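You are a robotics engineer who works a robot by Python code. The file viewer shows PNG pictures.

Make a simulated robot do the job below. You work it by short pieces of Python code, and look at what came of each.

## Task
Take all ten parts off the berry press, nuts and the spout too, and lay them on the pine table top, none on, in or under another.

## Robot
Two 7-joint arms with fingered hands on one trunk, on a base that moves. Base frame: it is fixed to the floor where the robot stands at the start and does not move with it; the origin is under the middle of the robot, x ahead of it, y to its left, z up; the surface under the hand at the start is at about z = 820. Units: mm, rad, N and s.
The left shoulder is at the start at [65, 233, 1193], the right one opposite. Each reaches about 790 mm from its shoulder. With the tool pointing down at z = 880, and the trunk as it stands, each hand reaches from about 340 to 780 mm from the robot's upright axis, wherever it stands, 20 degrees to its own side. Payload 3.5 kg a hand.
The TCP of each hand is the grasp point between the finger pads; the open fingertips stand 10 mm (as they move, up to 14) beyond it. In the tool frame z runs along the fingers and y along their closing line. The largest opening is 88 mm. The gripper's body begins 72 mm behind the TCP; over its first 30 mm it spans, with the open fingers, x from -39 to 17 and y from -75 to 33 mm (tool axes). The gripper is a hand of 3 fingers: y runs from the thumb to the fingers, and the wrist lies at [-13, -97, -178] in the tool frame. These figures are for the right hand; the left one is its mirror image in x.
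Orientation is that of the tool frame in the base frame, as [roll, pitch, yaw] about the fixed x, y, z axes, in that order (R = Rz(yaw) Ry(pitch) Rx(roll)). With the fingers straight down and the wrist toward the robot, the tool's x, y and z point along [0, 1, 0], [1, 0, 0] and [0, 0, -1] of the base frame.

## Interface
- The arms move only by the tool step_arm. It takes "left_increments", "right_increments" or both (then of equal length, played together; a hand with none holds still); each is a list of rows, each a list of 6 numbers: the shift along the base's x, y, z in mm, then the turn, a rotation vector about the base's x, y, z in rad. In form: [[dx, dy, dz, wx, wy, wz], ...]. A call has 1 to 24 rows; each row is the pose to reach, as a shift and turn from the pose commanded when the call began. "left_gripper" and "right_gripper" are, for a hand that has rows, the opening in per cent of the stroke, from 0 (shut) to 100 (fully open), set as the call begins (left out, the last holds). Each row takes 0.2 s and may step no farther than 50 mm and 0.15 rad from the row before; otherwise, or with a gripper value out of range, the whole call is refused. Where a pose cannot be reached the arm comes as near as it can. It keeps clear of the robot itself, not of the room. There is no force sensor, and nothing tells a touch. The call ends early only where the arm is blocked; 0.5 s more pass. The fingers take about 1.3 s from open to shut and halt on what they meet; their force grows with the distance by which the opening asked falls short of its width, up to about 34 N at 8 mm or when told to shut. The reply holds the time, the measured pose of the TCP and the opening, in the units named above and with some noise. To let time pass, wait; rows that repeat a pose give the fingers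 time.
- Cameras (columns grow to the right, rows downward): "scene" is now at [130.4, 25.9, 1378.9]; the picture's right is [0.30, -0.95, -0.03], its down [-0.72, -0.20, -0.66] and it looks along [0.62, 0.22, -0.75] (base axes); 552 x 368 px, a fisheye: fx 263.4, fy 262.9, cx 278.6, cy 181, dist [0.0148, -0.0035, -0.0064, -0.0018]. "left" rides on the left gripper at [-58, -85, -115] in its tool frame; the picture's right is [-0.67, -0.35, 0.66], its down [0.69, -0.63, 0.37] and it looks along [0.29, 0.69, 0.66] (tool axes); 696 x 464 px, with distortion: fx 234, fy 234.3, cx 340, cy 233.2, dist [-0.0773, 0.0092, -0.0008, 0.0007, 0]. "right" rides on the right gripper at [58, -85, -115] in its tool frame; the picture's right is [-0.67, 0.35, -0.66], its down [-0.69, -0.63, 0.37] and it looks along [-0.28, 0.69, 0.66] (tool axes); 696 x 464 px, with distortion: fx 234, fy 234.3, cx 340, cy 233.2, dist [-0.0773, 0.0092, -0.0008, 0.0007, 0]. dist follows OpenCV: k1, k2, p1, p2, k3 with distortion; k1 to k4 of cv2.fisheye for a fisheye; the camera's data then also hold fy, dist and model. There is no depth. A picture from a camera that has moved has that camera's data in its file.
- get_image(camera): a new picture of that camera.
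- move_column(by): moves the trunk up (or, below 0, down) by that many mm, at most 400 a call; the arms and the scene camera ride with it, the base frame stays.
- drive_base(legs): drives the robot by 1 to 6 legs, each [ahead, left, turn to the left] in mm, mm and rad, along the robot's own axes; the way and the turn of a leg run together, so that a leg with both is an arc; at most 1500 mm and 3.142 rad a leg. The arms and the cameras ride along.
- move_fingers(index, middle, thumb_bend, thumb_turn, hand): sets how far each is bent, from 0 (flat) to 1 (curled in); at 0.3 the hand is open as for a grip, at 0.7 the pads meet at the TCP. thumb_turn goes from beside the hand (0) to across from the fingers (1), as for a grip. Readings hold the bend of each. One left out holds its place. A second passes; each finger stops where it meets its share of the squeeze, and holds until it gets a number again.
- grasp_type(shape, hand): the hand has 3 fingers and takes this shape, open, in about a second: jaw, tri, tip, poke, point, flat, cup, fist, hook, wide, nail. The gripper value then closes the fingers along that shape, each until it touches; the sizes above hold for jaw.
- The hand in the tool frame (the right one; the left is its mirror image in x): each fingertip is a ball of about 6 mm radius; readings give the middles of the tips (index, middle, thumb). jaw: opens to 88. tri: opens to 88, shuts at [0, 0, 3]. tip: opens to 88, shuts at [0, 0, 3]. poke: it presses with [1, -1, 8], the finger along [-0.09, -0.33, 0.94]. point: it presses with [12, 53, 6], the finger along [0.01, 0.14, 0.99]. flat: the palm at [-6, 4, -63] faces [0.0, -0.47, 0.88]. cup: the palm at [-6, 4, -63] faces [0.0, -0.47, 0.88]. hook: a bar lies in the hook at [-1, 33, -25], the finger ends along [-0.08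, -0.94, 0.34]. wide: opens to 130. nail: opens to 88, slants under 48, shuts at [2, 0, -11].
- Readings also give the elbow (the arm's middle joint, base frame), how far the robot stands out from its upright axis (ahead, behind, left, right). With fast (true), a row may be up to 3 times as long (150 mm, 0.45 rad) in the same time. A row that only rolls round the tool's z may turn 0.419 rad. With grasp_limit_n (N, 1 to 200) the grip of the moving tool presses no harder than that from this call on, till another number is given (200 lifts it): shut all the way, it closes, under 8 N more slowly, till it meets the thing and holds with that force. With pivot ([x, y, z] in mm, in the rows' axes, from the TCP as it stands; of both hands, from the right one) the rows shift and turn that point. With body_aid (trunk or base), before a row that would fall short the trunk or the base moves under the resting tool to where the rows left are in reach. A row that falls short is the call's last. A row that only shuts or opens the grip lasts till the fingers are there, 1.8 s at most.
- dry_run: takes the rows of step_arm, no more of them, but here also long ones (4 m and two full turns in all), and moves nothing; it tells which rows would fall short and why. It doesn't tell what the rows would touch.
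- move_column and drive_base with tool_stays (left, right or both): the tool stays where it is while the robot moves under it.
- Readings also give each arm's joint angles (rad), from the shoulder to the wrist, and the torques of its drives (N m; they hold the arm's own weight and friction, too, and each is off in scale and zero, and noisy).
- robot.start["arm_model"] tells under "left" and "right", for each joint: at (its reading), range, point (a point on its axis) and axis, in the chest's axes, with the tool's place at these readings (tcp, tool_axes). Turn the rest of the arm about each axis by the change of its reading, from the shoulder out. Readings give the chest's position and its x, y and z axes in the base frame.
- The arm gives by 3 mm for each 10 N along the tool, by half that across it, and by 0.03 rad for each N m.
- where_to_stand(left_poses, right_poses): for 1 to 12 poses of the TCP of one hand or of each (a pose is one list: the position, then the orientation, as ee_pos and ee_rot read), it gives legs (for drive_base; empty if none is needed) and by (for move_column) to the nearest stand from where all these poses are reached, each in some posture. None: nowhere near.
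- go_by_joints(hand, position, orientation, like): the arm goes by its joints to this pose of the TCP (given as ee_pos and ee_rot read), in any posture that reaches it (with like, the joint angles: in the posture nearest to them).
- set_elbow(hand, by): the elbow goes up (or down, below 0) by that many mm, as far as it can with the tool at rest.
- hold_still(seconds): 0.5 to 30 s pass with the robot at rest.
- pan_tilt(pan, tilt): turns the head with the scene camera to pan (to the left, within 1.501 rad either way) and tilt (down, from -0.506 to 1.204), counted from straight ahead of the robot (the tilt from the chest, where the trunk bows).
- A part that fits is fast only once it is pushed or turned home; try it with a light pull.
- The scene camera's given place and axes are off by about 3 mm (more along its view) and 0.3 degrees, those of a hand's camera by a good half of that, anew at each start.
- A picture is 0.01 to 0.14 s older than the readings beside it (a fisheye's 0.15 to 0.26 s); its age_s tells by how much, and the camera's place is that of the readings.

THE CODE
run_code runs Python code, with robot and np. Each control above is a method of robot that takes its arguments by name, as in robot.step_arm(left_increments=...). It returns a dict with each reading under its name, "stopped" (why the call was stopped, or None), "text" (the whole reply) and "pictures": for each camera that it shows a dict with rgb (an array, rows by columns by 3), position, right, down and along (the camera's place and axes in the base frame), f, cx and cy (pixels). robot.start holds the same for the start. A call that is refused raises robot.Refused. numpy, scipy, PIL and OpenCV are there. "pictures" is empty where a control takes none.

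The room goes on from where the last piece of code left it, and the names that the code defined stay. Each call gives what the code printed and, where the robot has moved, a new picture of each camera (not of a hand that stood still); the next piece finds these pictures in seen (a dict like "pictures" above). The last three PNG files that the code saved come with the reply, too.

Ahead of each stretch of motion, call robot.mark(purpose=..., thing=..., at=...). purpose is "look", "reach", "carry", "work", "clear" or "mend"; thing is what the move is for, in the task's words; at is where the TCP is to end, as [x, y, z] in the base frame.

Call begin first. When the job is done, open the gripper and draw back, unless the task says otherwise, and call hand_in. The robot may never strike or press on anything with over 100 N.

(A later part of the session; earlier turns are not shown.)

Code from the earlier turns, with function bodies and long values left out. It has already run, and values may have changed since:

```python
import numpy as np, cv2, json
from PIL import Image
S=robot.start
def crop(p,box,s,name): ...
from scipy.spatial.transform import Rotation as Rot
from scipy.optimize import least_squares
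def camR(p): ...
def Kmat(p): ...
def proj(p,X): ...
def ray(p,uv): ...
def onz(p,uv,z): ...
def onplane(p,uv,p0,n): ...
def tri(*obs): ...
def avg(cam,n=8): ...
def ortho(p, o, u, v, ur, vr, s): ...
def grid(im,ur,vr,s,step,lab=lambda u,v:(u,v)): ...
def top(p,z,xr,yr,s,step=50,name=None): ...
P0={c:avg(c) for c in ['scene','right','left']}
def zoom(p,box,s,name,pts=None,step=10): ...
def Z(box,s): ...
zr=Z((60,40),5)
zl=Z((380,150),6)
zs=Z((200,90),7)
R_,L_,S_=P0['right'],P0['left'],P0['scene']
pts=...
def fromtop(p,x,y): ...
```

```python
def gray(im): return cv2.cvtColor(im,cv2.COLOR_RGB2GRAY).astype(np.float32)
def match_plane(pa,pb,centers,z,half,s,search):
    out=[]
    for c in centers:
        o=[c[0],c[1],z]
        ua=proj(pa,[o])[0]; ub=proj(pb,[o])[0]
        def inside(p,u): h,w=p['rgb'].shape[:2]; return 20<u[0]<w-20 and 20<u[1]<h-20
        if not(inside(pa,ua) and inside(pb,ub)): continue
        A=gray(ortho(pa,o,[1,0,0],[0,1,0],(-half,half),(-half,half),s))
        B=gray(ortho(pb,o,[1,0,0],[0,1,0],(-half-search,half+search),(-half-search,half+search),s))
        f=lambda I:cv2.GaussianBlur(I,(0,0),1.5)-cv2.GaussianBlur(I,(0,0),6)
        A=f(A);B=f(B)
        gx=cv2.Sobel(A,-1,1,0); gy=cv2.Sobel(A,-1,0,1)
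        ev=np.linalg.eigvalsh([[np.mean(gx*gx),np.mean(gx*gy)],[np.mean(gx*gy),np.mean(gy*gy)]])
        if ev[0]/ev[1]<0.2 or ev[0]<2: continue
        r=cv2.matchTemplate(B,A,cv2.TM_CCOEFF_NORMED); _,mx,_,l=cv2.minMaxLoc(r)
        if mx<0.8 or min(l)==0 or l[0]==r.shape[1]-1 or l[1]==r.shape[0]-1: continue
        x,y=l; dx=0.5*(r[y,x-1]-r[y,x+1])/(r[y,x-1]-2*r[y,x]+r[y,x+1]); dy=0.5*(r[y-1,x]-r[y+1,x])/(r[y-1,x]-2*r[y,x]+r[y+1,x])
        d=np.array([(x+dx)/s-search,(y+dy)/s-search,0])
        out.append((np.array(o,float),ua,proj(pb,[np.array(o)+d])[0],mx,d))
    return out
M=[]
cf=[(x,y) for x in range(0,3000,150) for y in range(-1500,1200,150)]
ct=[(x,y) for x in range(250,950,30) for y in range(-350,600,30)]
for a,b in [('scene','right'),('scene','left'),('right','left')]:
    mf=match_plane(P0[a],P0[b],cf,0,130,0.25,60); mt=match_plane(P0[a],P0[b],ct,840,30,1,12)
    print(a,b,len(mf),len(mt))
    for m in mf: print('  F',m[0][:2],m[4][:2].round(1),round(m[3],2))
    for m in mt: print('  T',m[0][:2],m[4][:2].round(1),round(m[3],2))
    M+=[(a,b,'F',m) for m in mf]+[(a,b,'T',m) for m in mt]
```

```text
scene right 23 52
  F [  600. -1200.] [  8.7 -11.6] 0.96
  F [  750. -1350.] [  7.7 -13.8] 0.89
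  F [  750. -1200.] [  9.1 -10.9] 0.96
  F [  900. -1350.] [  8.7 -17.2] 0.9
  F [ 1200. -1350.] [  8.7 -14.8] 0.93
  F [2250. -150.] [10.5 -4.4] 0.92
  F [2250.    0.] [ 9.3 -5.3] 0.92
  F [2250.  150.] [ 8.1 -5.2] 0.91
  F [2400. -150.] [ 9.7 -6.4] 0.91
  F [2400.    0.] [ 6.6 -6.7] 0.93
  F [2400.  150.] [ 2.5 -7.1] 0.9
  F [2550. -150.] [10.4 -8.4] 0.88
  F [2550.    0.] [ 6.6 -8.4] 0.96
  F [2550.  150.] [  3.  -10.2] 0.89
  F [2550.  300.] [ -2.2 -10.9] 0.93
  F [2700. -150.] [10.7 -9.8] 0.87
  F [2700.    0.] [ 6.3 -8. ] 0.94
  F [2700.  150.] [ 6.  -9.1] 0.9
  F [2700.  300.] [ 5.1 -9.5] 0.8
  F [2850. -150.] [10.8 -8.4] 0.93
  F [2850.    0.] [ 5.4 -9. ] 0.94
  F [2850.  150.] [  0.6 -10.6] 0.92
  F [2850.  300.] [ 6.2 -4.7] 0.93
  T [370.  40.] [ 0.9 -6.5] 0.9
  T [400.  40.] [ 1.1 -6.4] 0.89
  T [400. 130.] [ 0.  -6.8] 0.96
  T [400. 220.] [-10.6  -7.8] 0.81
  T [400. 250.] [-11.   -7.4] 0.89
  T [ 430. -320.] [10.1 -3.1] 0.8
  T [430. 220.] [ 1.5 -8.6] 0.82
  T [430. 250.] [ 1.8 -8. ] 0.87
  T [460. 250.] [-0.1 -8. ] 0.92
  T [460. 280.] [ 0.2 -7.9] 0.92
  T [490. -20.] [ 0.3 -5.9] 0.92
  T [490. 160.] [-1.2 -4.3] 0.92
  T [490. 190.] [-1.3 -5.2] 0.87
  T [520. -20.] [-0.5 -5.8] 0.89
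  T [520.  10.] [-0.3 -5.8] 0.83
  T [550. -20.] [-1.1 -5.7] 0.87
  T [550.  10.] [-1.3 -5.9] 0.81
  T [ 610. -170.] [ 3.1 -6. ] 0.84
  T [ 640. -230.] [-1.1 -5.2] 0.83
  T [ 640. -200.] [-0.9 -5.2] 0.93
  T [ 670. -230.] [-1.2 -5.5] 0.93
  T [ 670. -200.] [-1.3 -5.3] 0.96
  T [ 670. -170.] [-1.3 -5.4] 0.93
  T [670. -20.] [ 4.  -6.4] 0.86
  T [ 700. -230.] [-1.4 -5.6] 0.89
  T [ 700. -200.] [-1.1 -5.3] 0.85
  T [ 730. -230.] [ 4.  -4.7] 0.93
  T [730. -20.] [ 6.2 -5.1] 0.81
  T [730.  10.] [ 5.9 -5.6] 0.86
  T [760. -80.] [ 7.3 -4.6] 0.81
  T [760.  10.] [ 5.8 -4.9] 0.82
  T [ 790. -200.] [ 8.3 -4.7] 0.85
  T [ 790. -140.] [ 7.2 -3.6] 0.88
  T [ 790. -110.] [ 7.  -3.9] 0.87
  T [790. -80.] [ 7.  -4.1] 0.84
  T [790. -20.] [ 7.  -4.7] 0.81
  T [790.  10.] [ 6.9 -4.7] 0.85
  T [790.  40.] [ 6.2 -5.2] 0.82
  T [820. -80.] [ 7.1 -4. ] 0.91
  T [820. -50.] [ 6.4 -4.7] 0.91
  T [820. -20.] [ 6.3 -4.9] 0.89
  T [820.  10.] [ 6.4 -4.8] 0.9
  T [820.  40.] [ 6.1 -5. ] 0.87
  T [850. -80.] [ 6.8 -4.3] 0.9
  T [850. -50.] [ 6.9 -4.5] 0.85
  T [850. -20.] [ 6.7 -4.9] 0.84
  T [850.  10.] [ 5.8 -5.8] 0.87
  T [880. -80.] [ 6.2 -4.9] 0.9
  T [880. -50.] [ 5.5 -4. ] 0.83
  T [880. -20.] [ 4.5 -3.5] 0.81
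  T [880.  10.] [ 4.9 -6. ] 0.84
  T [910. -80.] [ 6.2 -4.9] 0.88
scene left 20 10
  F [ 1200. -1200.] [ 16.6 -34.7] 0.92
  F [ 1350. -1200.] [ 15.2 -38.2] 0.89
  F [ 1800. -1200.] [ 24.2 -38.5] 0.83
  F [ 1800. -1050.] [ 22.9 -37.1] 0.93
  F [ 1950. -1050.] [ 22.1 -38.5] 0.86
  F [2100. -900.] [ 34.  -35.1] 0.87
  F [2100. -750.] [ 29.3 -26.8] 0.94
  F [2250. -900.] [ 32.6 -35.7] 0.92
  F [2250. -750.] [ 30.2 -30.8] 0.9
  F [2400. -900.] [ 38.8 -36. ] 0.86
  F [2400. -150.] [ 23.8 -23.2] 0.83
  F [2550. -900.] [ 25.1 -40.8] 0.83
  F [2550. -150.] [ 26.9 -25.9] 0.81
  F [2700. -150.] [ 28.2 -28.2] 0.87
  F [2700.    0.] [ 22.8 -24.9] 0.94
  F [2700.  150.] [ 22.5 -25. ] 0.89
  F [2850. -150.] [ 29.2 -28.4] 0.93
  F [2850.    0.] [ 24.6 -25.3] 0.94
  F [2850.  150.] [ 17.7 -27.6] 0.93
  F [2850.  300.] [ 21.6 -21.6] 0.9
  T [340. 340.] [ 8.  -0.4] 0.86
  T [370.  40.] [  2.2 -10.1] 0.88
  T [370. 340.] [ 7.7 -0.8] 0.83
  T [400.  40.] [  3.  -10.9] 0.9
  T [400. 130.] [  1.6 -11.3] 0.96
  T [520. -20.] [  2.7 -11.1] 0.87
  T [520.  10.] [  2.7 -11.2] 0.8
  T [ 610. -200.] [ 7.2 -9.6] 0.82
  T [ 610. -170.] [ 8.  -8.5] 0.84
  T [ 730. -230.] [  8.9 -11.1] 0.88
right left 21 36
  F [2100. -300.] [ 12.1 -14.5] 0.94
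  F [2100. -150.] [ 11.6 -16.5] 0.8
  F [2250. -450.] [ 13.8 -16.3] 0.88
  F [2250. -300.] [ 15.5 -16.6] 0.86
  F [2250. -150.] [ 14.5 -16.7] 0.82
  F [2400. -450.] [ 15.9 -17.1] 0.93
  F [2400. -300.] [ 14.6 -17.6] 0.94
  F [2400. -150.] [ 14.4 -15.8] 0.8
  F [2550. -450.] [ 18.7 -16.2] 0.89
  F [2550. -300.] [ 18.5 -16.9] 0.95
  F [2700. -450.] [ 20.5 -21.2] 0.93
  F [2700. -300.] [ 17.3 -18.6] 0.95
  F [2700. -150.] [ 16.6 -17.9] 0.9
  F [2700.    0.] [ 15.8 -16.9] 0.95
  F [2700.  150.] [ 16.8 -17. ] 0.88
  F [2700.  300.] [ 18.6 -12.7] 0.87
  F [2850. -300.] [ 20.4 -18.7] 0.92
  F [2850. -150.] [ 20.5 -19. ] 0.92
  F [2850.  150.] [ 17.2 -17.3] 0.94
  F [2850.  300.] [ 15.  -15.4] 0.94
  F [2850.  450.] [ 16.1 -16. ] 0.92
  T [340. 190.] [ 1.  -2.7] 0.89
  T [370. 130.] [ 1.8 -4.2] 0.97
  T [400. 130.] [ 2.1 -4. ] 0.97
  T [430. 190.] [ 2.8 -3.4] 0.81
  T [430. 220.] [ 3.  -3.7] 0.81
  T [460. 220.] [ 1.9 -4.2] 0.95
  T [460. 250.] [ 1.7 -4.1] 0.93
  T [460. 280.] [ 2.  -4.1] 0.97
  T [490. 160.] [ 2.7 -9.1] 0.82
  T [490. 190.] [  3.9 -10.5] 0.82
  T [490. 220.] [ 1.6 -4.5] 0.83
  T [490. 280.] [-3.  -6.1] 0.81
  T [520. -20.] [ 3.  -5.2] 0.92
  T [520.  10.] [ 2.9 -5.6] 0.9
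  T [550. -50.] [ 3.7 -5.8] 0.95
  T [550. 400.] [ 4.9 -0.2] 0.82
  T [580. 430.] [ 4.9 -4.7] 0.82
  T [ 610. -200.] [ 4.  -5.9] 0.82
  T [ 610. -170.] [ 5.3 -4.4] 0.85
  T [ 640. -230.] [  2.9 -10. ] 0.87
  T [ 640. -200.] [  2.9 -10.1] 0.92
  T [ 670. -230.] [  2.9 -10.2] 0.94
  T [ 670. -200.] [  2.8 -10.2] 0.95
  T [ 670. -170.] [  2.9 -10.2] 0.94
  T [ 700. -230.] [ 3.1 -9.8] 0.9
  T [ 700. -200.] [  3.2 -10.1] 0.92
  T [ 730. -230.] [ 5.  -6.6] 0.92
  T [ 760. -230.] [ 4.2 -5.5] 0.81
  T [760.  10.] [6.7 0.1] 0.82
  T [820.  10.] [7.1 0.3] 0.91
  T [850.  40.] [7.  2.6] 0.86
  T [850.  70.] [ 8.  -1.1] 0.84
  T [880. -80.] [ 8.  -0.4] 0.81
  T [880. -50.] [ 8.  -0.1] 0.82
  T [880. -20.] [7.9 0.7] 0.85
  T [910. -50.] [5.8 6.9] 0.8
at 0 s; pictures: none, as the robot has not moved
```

```python
CAL={c:np.zeros(6) for c in ['scene','right','left']}
def cal(p,c,v=None):
    v=CAL[c] if v is None else v
    p=p.get('raw',p)
    R=camR(p); R2=R@Rot.from_rotvec(v[3:]).as_matrix()
    q=dict(p); q['raw']=p; q['position']=np.array(p['position'])+R@v[:3]; q['right'],q['down'],q['along']=R2.T
    return q
def nray(p,uv): return camR(p).T@ray(p,uv)
OB=[]
good_T={('scene','right'):[(370,40),(400,40),(400,130),(460,250),(460,280),(490,-20),(520,-20),(520,10),(550,-20),(640,-200),(670,-230),(670,-200),(670,-170),(700,-230),(730,-230)],
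('scene','left'):[(370,40),(400,40),(400,130),(520,-20),(520,10),(730,-230)],
('right','left'):[(370,130),(400,130),(460,220),(460,250),(460,280),(520,-20),(520,10),(550,-50),(640,-200),(670,-230),(670,-200),(700,-200),(730,-230)]}
for a,b,k,m in M:
    c=tuple(int(x) for x in m[0][:2])
    if k=='T':
        if c not in good_T[(a,b)]: continue
        if c==(730,-230): k='P'
    OB.append((a,b,k,nray(P0[a],m[1]),nray(P0[b],m[2]),c))
cams=['scene','right','left']
def resid(x,ret=False):
    Q={c:cal(P0[c],c,x[6*i:6*i+6]) for i,c in enumerate(cams)}; Rr={c:camR(Q[c]) for c in cams}
    r=[];info=[]
    for a,b,k,na,nb,c in OB:
        ra=Rr[a]@na; rb=Rr[b]@nb; pa=Q[a]['position']; pb=Q[b]['position']
        if k=='F':
            X=pa+ra*(0-pa[2])/ra[2]; v=X-pb; v/=np.linalg.norm(v); r+=list((v-rb)*240/0.25)
        else:
            n=np.cross(pb-pa,ra); n/=np.linalg.norm(n); r.append(n@rb*240/0.25)
            t=np.linalg.lstsq(np.c_[ra,-rb],pb-pa,rcond=None)[0]; info.append((a,b,c,(pa+t[0]*ra).round(1)))
    if ret: return info,np.array(r)
    pr=[]
    for i,c in enumerate(cams):
        st,sr=(np.array([3,3,4.]),np.radians(.3)) if c=='scene' else (np.array([1.8,1.8,2.4]),np.radians(.2))
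        pr+=list(x[6*i:6*i+3]/st)+list(x[6*i+3:6*i+6]/sr)
    return np.r_[r,pr]
so=least_squares(resid,np.zeros(18),loss='soft_l1',x_scale=np.tile([1,1,1,.002,.002,.002],3))
for i,c in enumerate(cams): print(c,so.x[6*i:6*i+3].round(1),np.degrees(so.x[6*i+3:6*i+6]).round(2))
info,r=resid(so.x,True); print(np.std(r))
for i in info: print(i)
```

```text
scene [3.1 0.8 2. ] [-0.01  0.3  -0.2 ]
right [ 0.6 -1.  -1.6] [-0.11  0.06  0.01]
left [0.4 0.9 0.3] [-0.24 -0.09  0.15]
0.5404925111670417
('scene', 'right', (370, 40), array([370.3,  33.8, 843.1]))
('scene', 'right', (400, 40), array([400.6,  33.8, 842.1]))
('scene', 'right', (400, 130), array([399.3, 122.6, 844.2]))
('scene', 'right', (460, 250), array([459.8, 241.9, 841.8]))
('scene', 'right', (460, 280), array([460.3, 272. , 840.8]))
('scene', 'right', (490, -20), array([489.1, -25.8, 843.8]))
('scene', 'right', (520, -20), array([517.3, -25.6, 845.9]))
('scene', 'right', (520, 10), array([517.9,   4. , 844.9]))
('scene', 'right', (550, -20), array([545.8, -25.5, 847.4]))
('scene', 'right', (640, -200), array([ 633.6, -202.4,  849.2]))
('scene', 'right', (670, -230), array([ 661.5, -231.2,  851. ]))
('scene', 'right', (670, -200), array([ 661.9, -202. ,  850.4]))
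('scene', 'right', (670, -170), array([ 662.2, -172.6,  850. ]))
('scene', 'right', (700, -230), array([ 690. , -230.8,  851.9]))
('scene', 'right', (730, -230), array([ 740.5, -240. ,  833. ]))
('scene', 'left', (370, 40), array([370.5,  33.8, 842.8]))
('scene', 'left', (400, 40), array([400.3,  33.8, 842.6]))
('scene', 'left', (400, 130), array([398.9, 122.5, 844.9]))
('scene', 'left', (520, -20), array([519.4, -25.8, 843.1]))
('scene', 'left', (520, 10), array([519.2,   3.9, 843.1]))
('scene', 'left', (730, -230), array([ 739.7, -239.6,  833.8]))
('right', 'left', (370, 130), array([369.4, 129.4, 844.4]))
('right', 'left', (400, 130), array([399.4, 129.6, 843.3]))
('right', 'left', (460, 220), array([459. , 218.7, 844.6]))
('right', 'left', (460, 250), array([459. , 248.4, 844.7]))
('right', 'left', (460, 280), array([459. , 278.2, 844.8]))
('right', 'left', (520, -20), array([519.3, -20.2, 842.1]))
('right', 'left', (520, 10), array([518.5,   9.8, 844.1]))
('right', 'left', (550, -50), array([549.4, -50.3, 841.8]))
('right', 'left', (640, -200), array([ 632.8, -196. ,  851.6]))
('right', 'left', (670, -230), array([ 662.7, -225.8,  851. ]))
('right', 'left', (670, -200), array([ 661.9, -195.8,  852.1]))
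('right', 'left', (700, -200), array([ 692. , -196.3,  851.2]))
('right', 'left', (730, -230), array([ 735.3, -234.5,  834.6]))
at 0 s; pictures: none, as the robot has not moved
```

```python
for i,c in enumerate(cams): CAL[c]=so.x[6*i:6*i+6].copy()
Q0={c:cal(P0[c],c) for c in cams}
mp={id(P0[c]):Q0[c] for c in cams}
T={}
for k,o in pts.items():
    T[k]=tri(*[(mp[id(p)],uv) for p,uv in o]); print(k,T[k])
d=T['baseFL'][0]-T['baseFR'][0]; print(np.arctan2(-d[0],d[1]),np.linalg.norm(d))
TH=np.arctan2(-d[0],d[1])
W=np.array([np.cos(TH),np.sin(TH),0]); Lf=np.array([-np.sin(TH),np.cos(TH),0]); UP=np.array([0,0,1.])
def B(w,l,z): return w*W+l*Lf+z*UP
def TF(X): X=np.array(X); return np.round([X@W,X@Lf,X[2]],1)
for k in T: print(k,TF(T[k][0]))
def topT(p,z,wr,lr,s,step=50,name=None):
    ur=(-lr[1],-lr[0]); vr=(-wr[1],-wr[0])
    im=grid(ortho(p,[0,0,z],-Lf,-W,ur,vr,s),ur,vr,s,step,lambda u,v:(-u,-v))
    if name: Image.fromarray(im).save(name)
    return im
topT(Q0['scene'],833,(250,950),(-480,600),1.1,50,'a.png')
topT(Q0['left'],833,(250,950),(-480,600),1.1,50,'b.png')
topT(Q0['right'],833,(250,950),(-480,600),1.1,50,'c.png')
```

```text
baseFL (array([462.1, 236.6, 843.1]), [0.6, 0.3, 0.4])
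baseFR (array([534.1, -22.8, 842.9]), [0.3, 0.5, 0.3])
colTopFL (array([499.8, 217. , 941.4]), [1.6, 1.7, 1.5])
colTopFR (array([510.1, 178.7, 943.5]), [0.4, 0.7, 0.7])
colBotFR (array([510.4, 179.6, 849.5]), [0.4, 0.4, 0.4])
handleEnd (array([488.5, 323.1, 893.2]), [0.0, 0.7, 0.6])
wingTop (array([503.1, 277. , 990.8]), [1.4, 0.6, 0.6])
matBL (array([570.8, 380.7, 834.9]), [0.4, 0.2, 0.4])
0.2707480115595251 269.2069835646913
baseFL [508.5 104.4 843.1]
baseFR [ 508.5 -164.8  842.9]
colTopFL [539.6  75.4 941.4]
colTopFR [539.3  35.8 943.5]
colBotFR [539.8  36.5 849.5]
handleEnd [557.1 180.7 893.2]
wingTop [558.9 132.4 990.8]
matBL [651.8 214.2 834.9]
at 0 s; pictures: a.png, b.png, c.png
```

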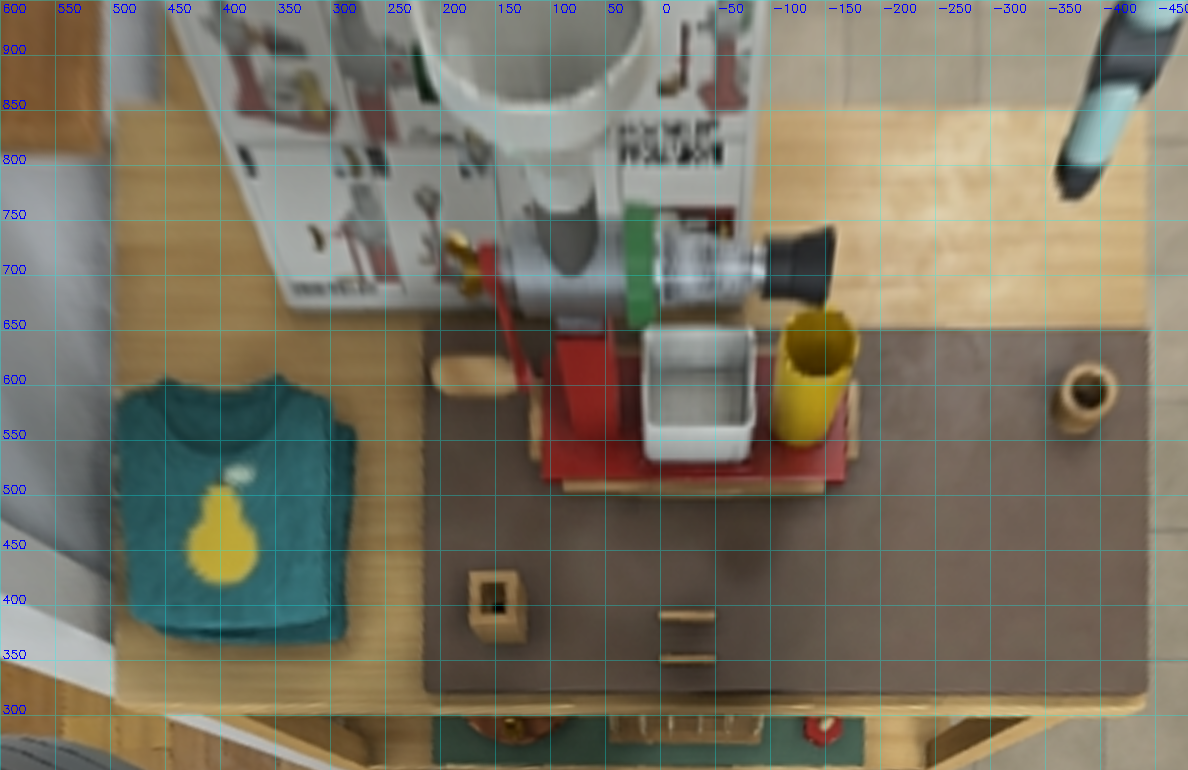

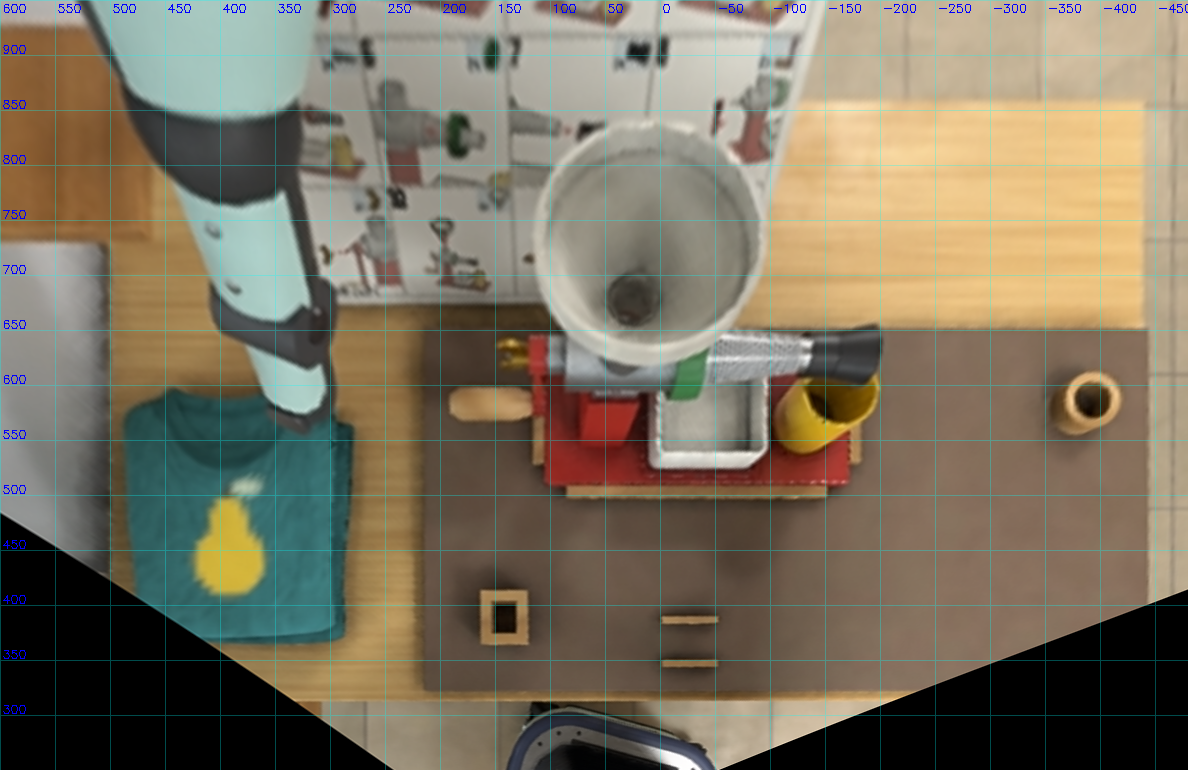

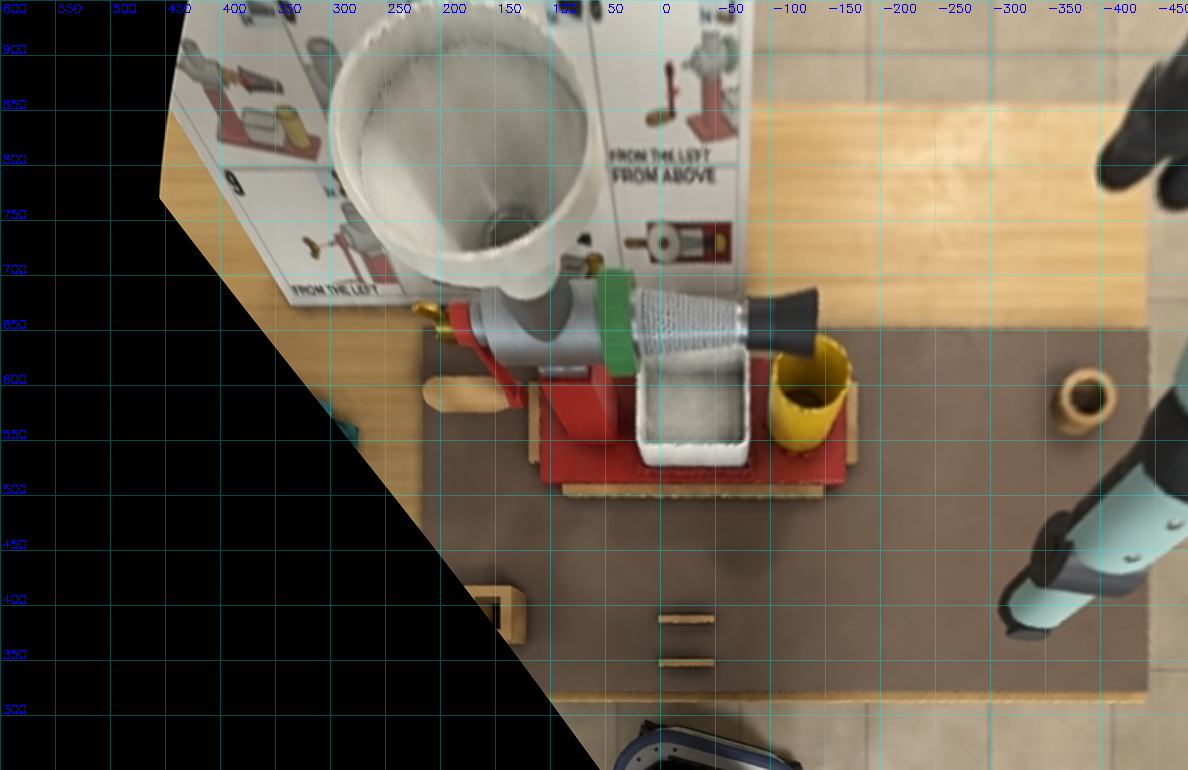

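```python
tr=tri((Q0['scene'],(311.6,61.6)),(Q0['right'],(309,85.5)),(Q0['left'],(368.6,132.8))); print(tr,TF(tr[0]))
o=tr[0]; bl=B(672,-68,834); dv=bl-o; dv-=Lf*(dv@Lf); print(np.linalg.norm(dv)); dv/=np.linalg.norm(dv)
SH=(o,dv)
ims=[ortho(Q0[c],o,-Lf,dv,(-420,10),(-5,310),2.6) for c in ['right','left']]
Image.fromarray(ims[0]).save('a.png'); Image.fromarray(ims[1]).save('b.png')
def side(p,w,lr,zr_,s,step=20):
    ur=(-lr[1],-lr[0]); vr=(-zr_[1],-zr_[0])
    return grid(ortho(p,B(w,0,0),-Lf,-UP,ur,vr,s),ur,vr,s,step,lambda u,v:(-u,-v))
Image.fromarray(np.vstack([side(Q0[c],563,(-180,200),(920,1020),3) for c in cams])).save('c.png')
```

```text
(array([ 819.6,  148.5, 1085.3]), [0.4, 0.9, 0.4]) [ 829.5  -76.1 1085.3]
296.55555593319485
at 0 s; pictures: a.png, b.png, c.png
```

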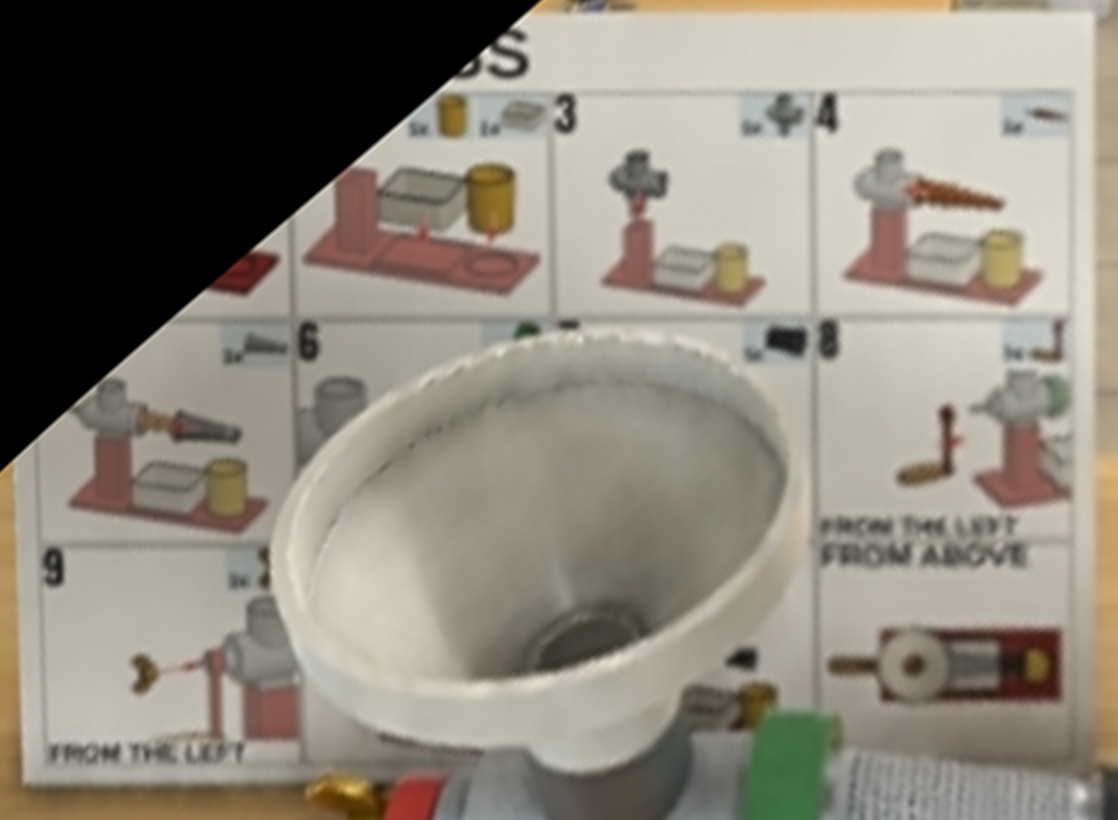

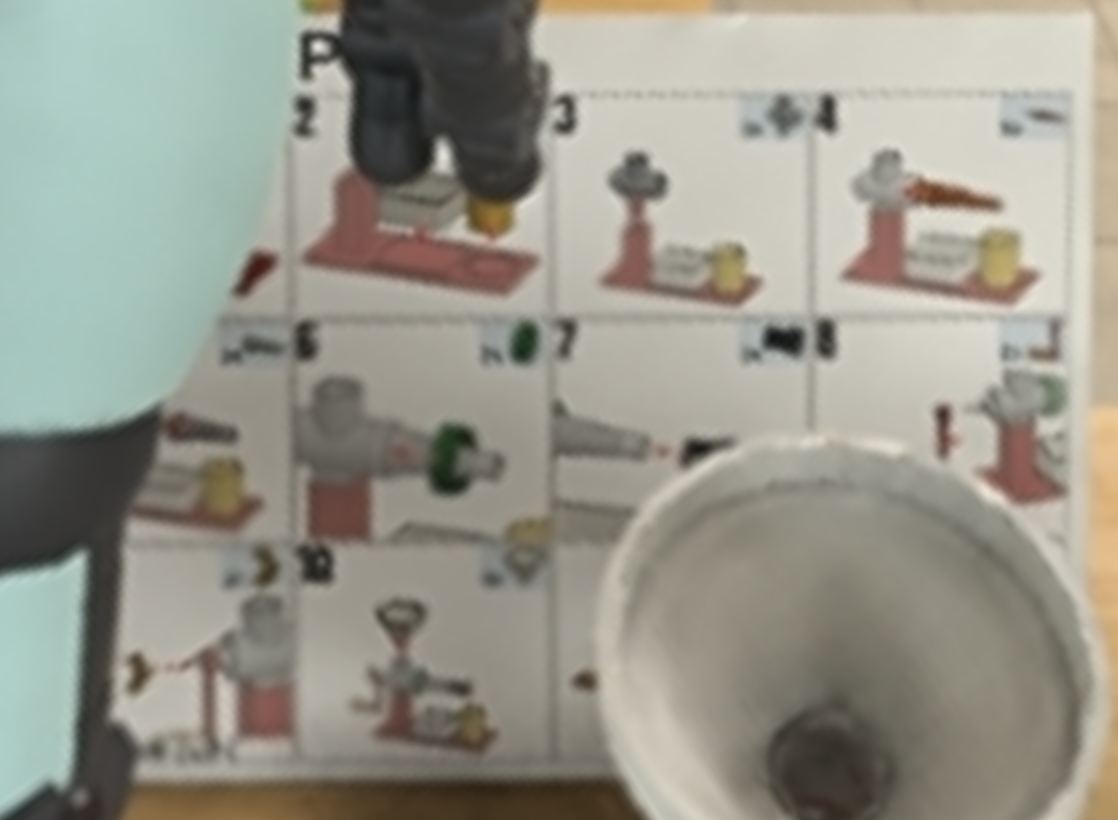

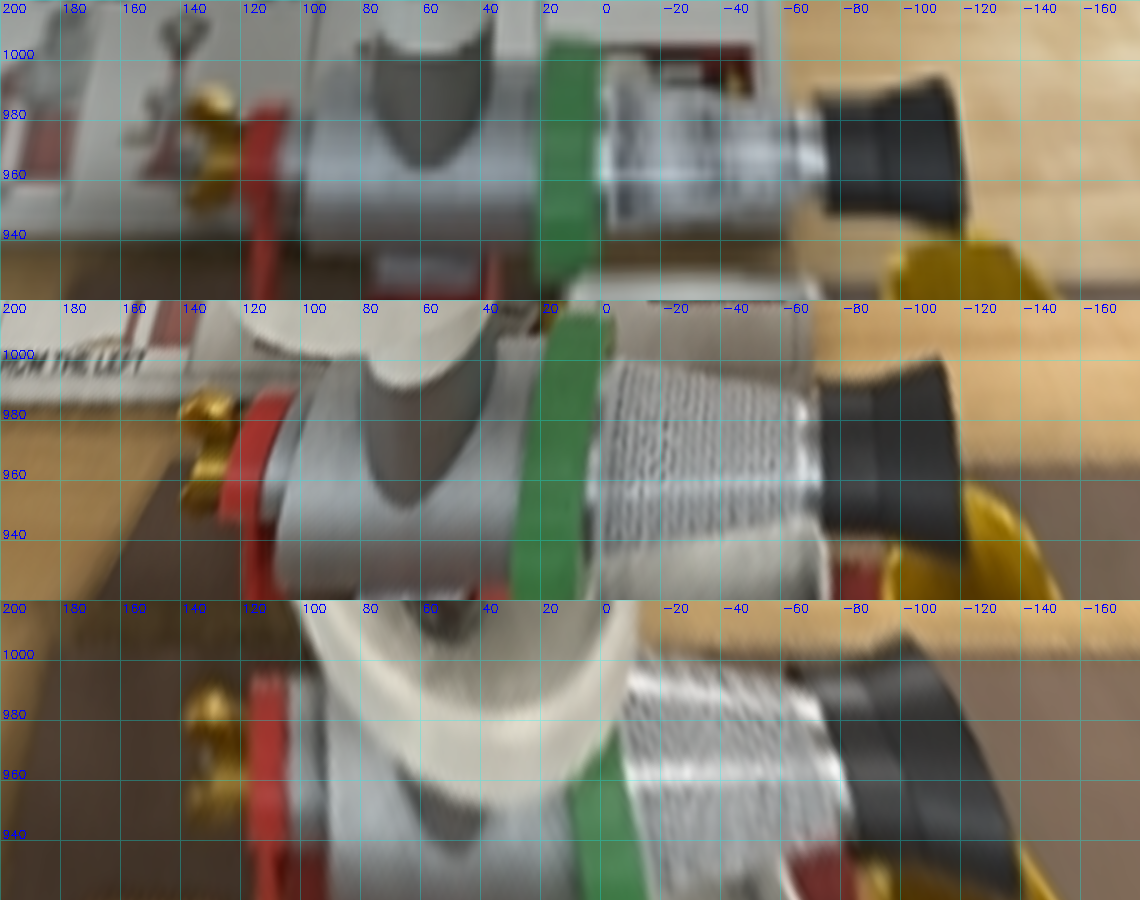

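```python
def circ(c,ax,r,n=48):
    ax=np.array(ax,float); a=np.cross(ax,[0.3,0.5,0.8]); a/=np.linalg.norm(a); b=np.cross(ax,a)
    t=np.linspace(0,2*np.pi,n,endpoint=False)
    return np.array(c)+r*(np.outer(np.cos(t),a)+np.outer(np.sin(t),b))
def fitcirc(obs,x0,ax=UP,fixr=None):
    def f(x):
        r=[]
        for p,uvs in obs:
            for uv in uvs:
                X=onplane(p,uv,x[:3],ax); r.append(np.linalg.norm(X-x[:3])-(x[3] if fixr is None else fixr))
        return r
    s=least_squares(f,x0); return TF(s.x[:3]),round(s.x[3],1),np.round(np.std(s.fun),2)
Rq,Lq,Sq=Q0['right'],Q0['left'],Q0['scene']
# hopper rim, outer top edge
print('hopper',fitcirc([(Rq,[zr(*a) for a in [(220,190),(260,95),(400,54),(560,90),(700,175),(775,290),(782,380),(700,448),(560,453),(400,405),(270,310)]]),
 (Lq,[zl(*a) for a in [(63,460),(110,330),(200,255),(330,225),(440,265),(497,370),(470,500),(380,595),(250,632),(130,600)]]),
 (Sq,[zs(*a) for a in [(175,170),(230,85),(390,42),(520,70),(583,150),(520,235),(380,270),(240,245)]])],np.r_[B(562,56,1085),55]))
print('cup',fitcirc([(Rq,[zr(*a) for a in [(850,930),(880,880),(975,890),(1006,950),(985,1000),(930,1012),(870,980)]]),
 (Lq,[zl(*a) for a in [(800,117),(850,135),(873,185),(850,240),(790,267),(720,265)]]),
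 (Sq,[zs(*a) for a in [(862,590),(890,545),(960,532),(1020,565),(1037,605),(1000,642),(940,648),(885,628)]])],np.r_[B(562,-125,905),26]))
print('tray FL',TF(tri((Rq,zr(508,868)),(Lq,zl(678,608)),(Sq,zs(553,735)))[0]))
print('tray FR',TF(tri((Rq,zr(735,990)),(Lq,zl(820,385)),(Sq,zs(818,737)))[0]))
print('tray BR',TF(tri((Rq,zr(837,838)),(Sq,zs(806,558)))[0]))
def model(aw=562,az=969):
    P=[]
    for l,r in [(118,13),(107,13),(98,22),(19,28),(0,28),(-73,15),(-92,15),(-118,20)]: P.append(circ(B(aw,l,az),Lf,r))
    for l,r in [(118,10),(181,10)]: P.append(circ(B(aw-4,l,894),Lf,r,20))
    return np.vstack(P)
zoom(Rq,(60,40,280,280),5,'a.png',model())
zoom(Lq,(380,150,580,320),6,'b.png',model())
zoom(Sq,(200,90,370,225),7,'c.png',model())
```

```text
hopper (array([ 559.3,   55.4, 1097. ]), np.float64(57.3), np.float64(1.41))
cup (array([ 560. , -124. ,  917.4]), np.float64(29.8), np.float64(1.08))
tray FL [519.8  11.1 886.9]
tray FR [519.9 -76.2 887.6]
tray BR [587.9 -76.5 903.2]
at 0 s; pictures: a.png, b.png, c.png
```

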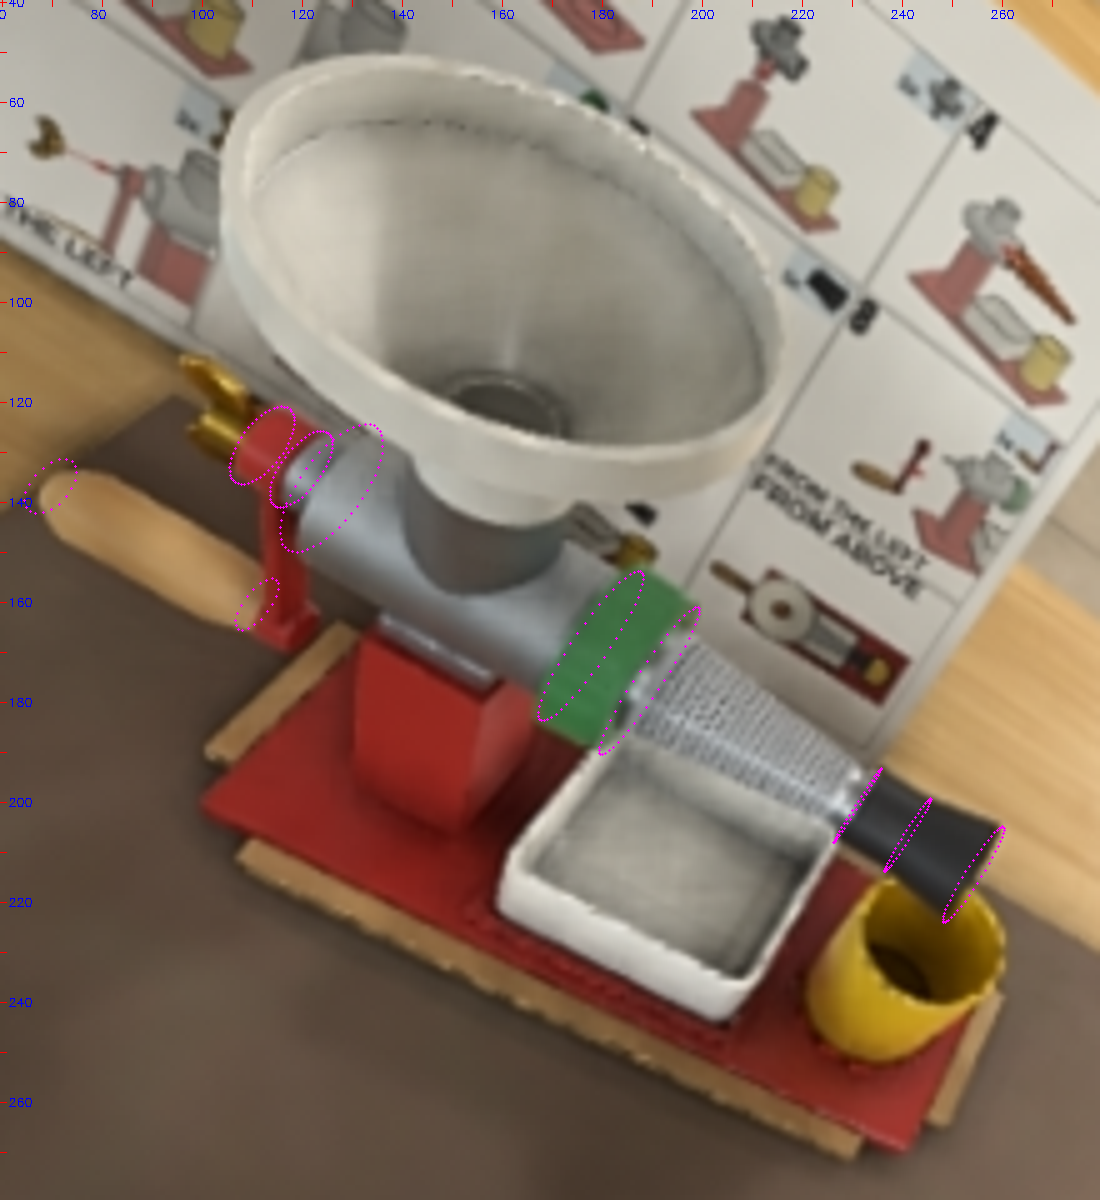

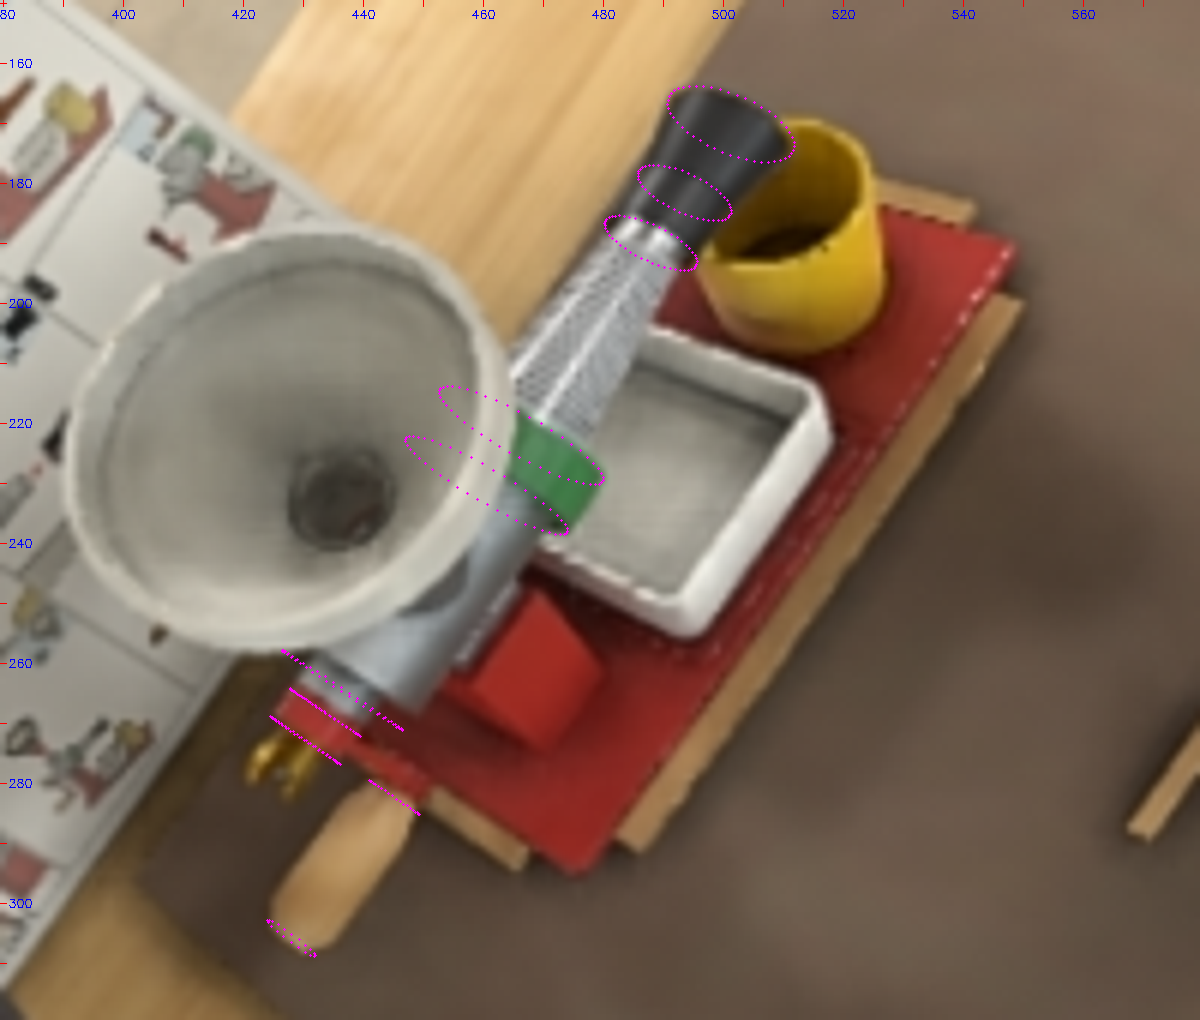

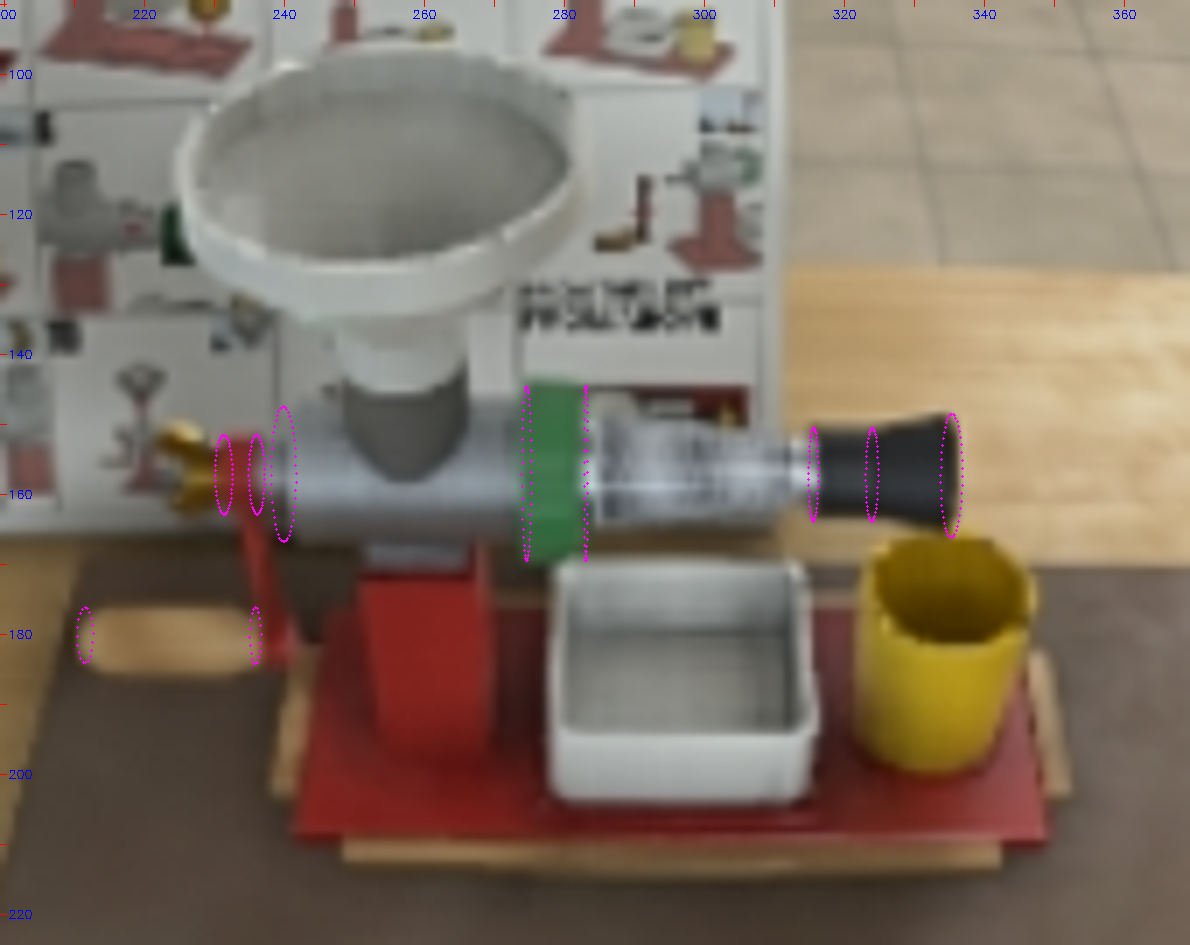

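```python
topT(Sq,0,(-600,1600),(-1100,1100),0.45,100,'a.png')
zoom(Sq,(0,0,220,300),4,'b.png')
zoom(Lq,(140,180,420,464),4,'c.png')
AM=S['arm_model']
def arm(h):
    m=AM[h]; return dict(q0=np.array(m['at']),lim=np.array(m['range']),P=np.array(m['point']),A=np.array([np.array(a)/np.linalg.norm(a) for a in m['axis']]),tcp=np.array(m['tcp']),R=Rot.from_matrix(np.array(m['tool_axes']).T).as_matrix())
ARM={h:arm(h) for h in ['left','right']}
def rod(a,t):
    K=np.array([[0,-a[2],a[1]],[a[2],0,-a[0]],[-a[1],a[0],0]]); return np.eye(3)+np.sin(t)*K+(1-np.cos(t))*K@K
def chest_of(r): return np.array(r['chest position']),Rot.from_matrix(np.array(r['chest axes']).T).as_matrix()
def fk(h,q,ch):
    m=ARM[h]; R=ch[1].copy(); t=ch[0].copy(); Ps=[];As=[]
    for i in range(7):
        Ps.append(R@m['P'][i]+t); As.append(R@m['A'][i])
        Ri=rod(m['A'][i],q[i]-m['q0'][i]); t=t+R@(m['P'][i]-Ri@m['P'][i]); R=R@Ri
    return R@m['tcp']+t,R@m['R'],np.array(Ps),np.array(As)
CH0=chest_of(S)
for h in ARM:
    p,R,Ps,As=fk(h,S[h+'_joint angles'],CH0); print(h,p.round(1),S[h+'_ee_pos'],Ps.round(0)); print(((Ps-p)@R).round(0)[4:],(As@R).round(2)[4:])
```

```text
left [ 391.5  256.3 1291.4] [394.0, 258.2, 1290.4] [[  43.  173. 1169.]
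 [  65.  233. 1191.]
 [  96.  312. 1221.]
 [ 185.  483. 1311.]
 [ 231.  426. 1374.]
 [ 294.  269. 1469.]
 [ 327.  269. 1425.]]
[[ 170. -161.  -83.]
 [  13.  -97. -178.]
 [  13.  -64. -134.]] [[ 0.81 -0.33  0.49]
 [ 0.15 -0.98  0.11]
 [-0.   -0.6  -0.8 ]]
right [ 401.   -30.7 1217.1] [404.4, -29.0, 1215.0] [[  43. -173. 1169.]
 [  62. -231. 1198.]
 [ 123. -268. 1254.]
 [ 275. -330. 1389.]
 [ 299. -238. 1404.]
 [ 304.  -44. 1395.]
 [ 337.  -44. 1351.]]
[[-207. -102. -187.]
 [ -13.  -97. -178.]
 [ -13.  -64. -134.]] [[ 1.    0.03  0.05]
 [ 0.47 -0.28  0.84]
 [-0.    0.6   0.8 ]]
at 0 s; pictures: a.png, b.png, c.png
```

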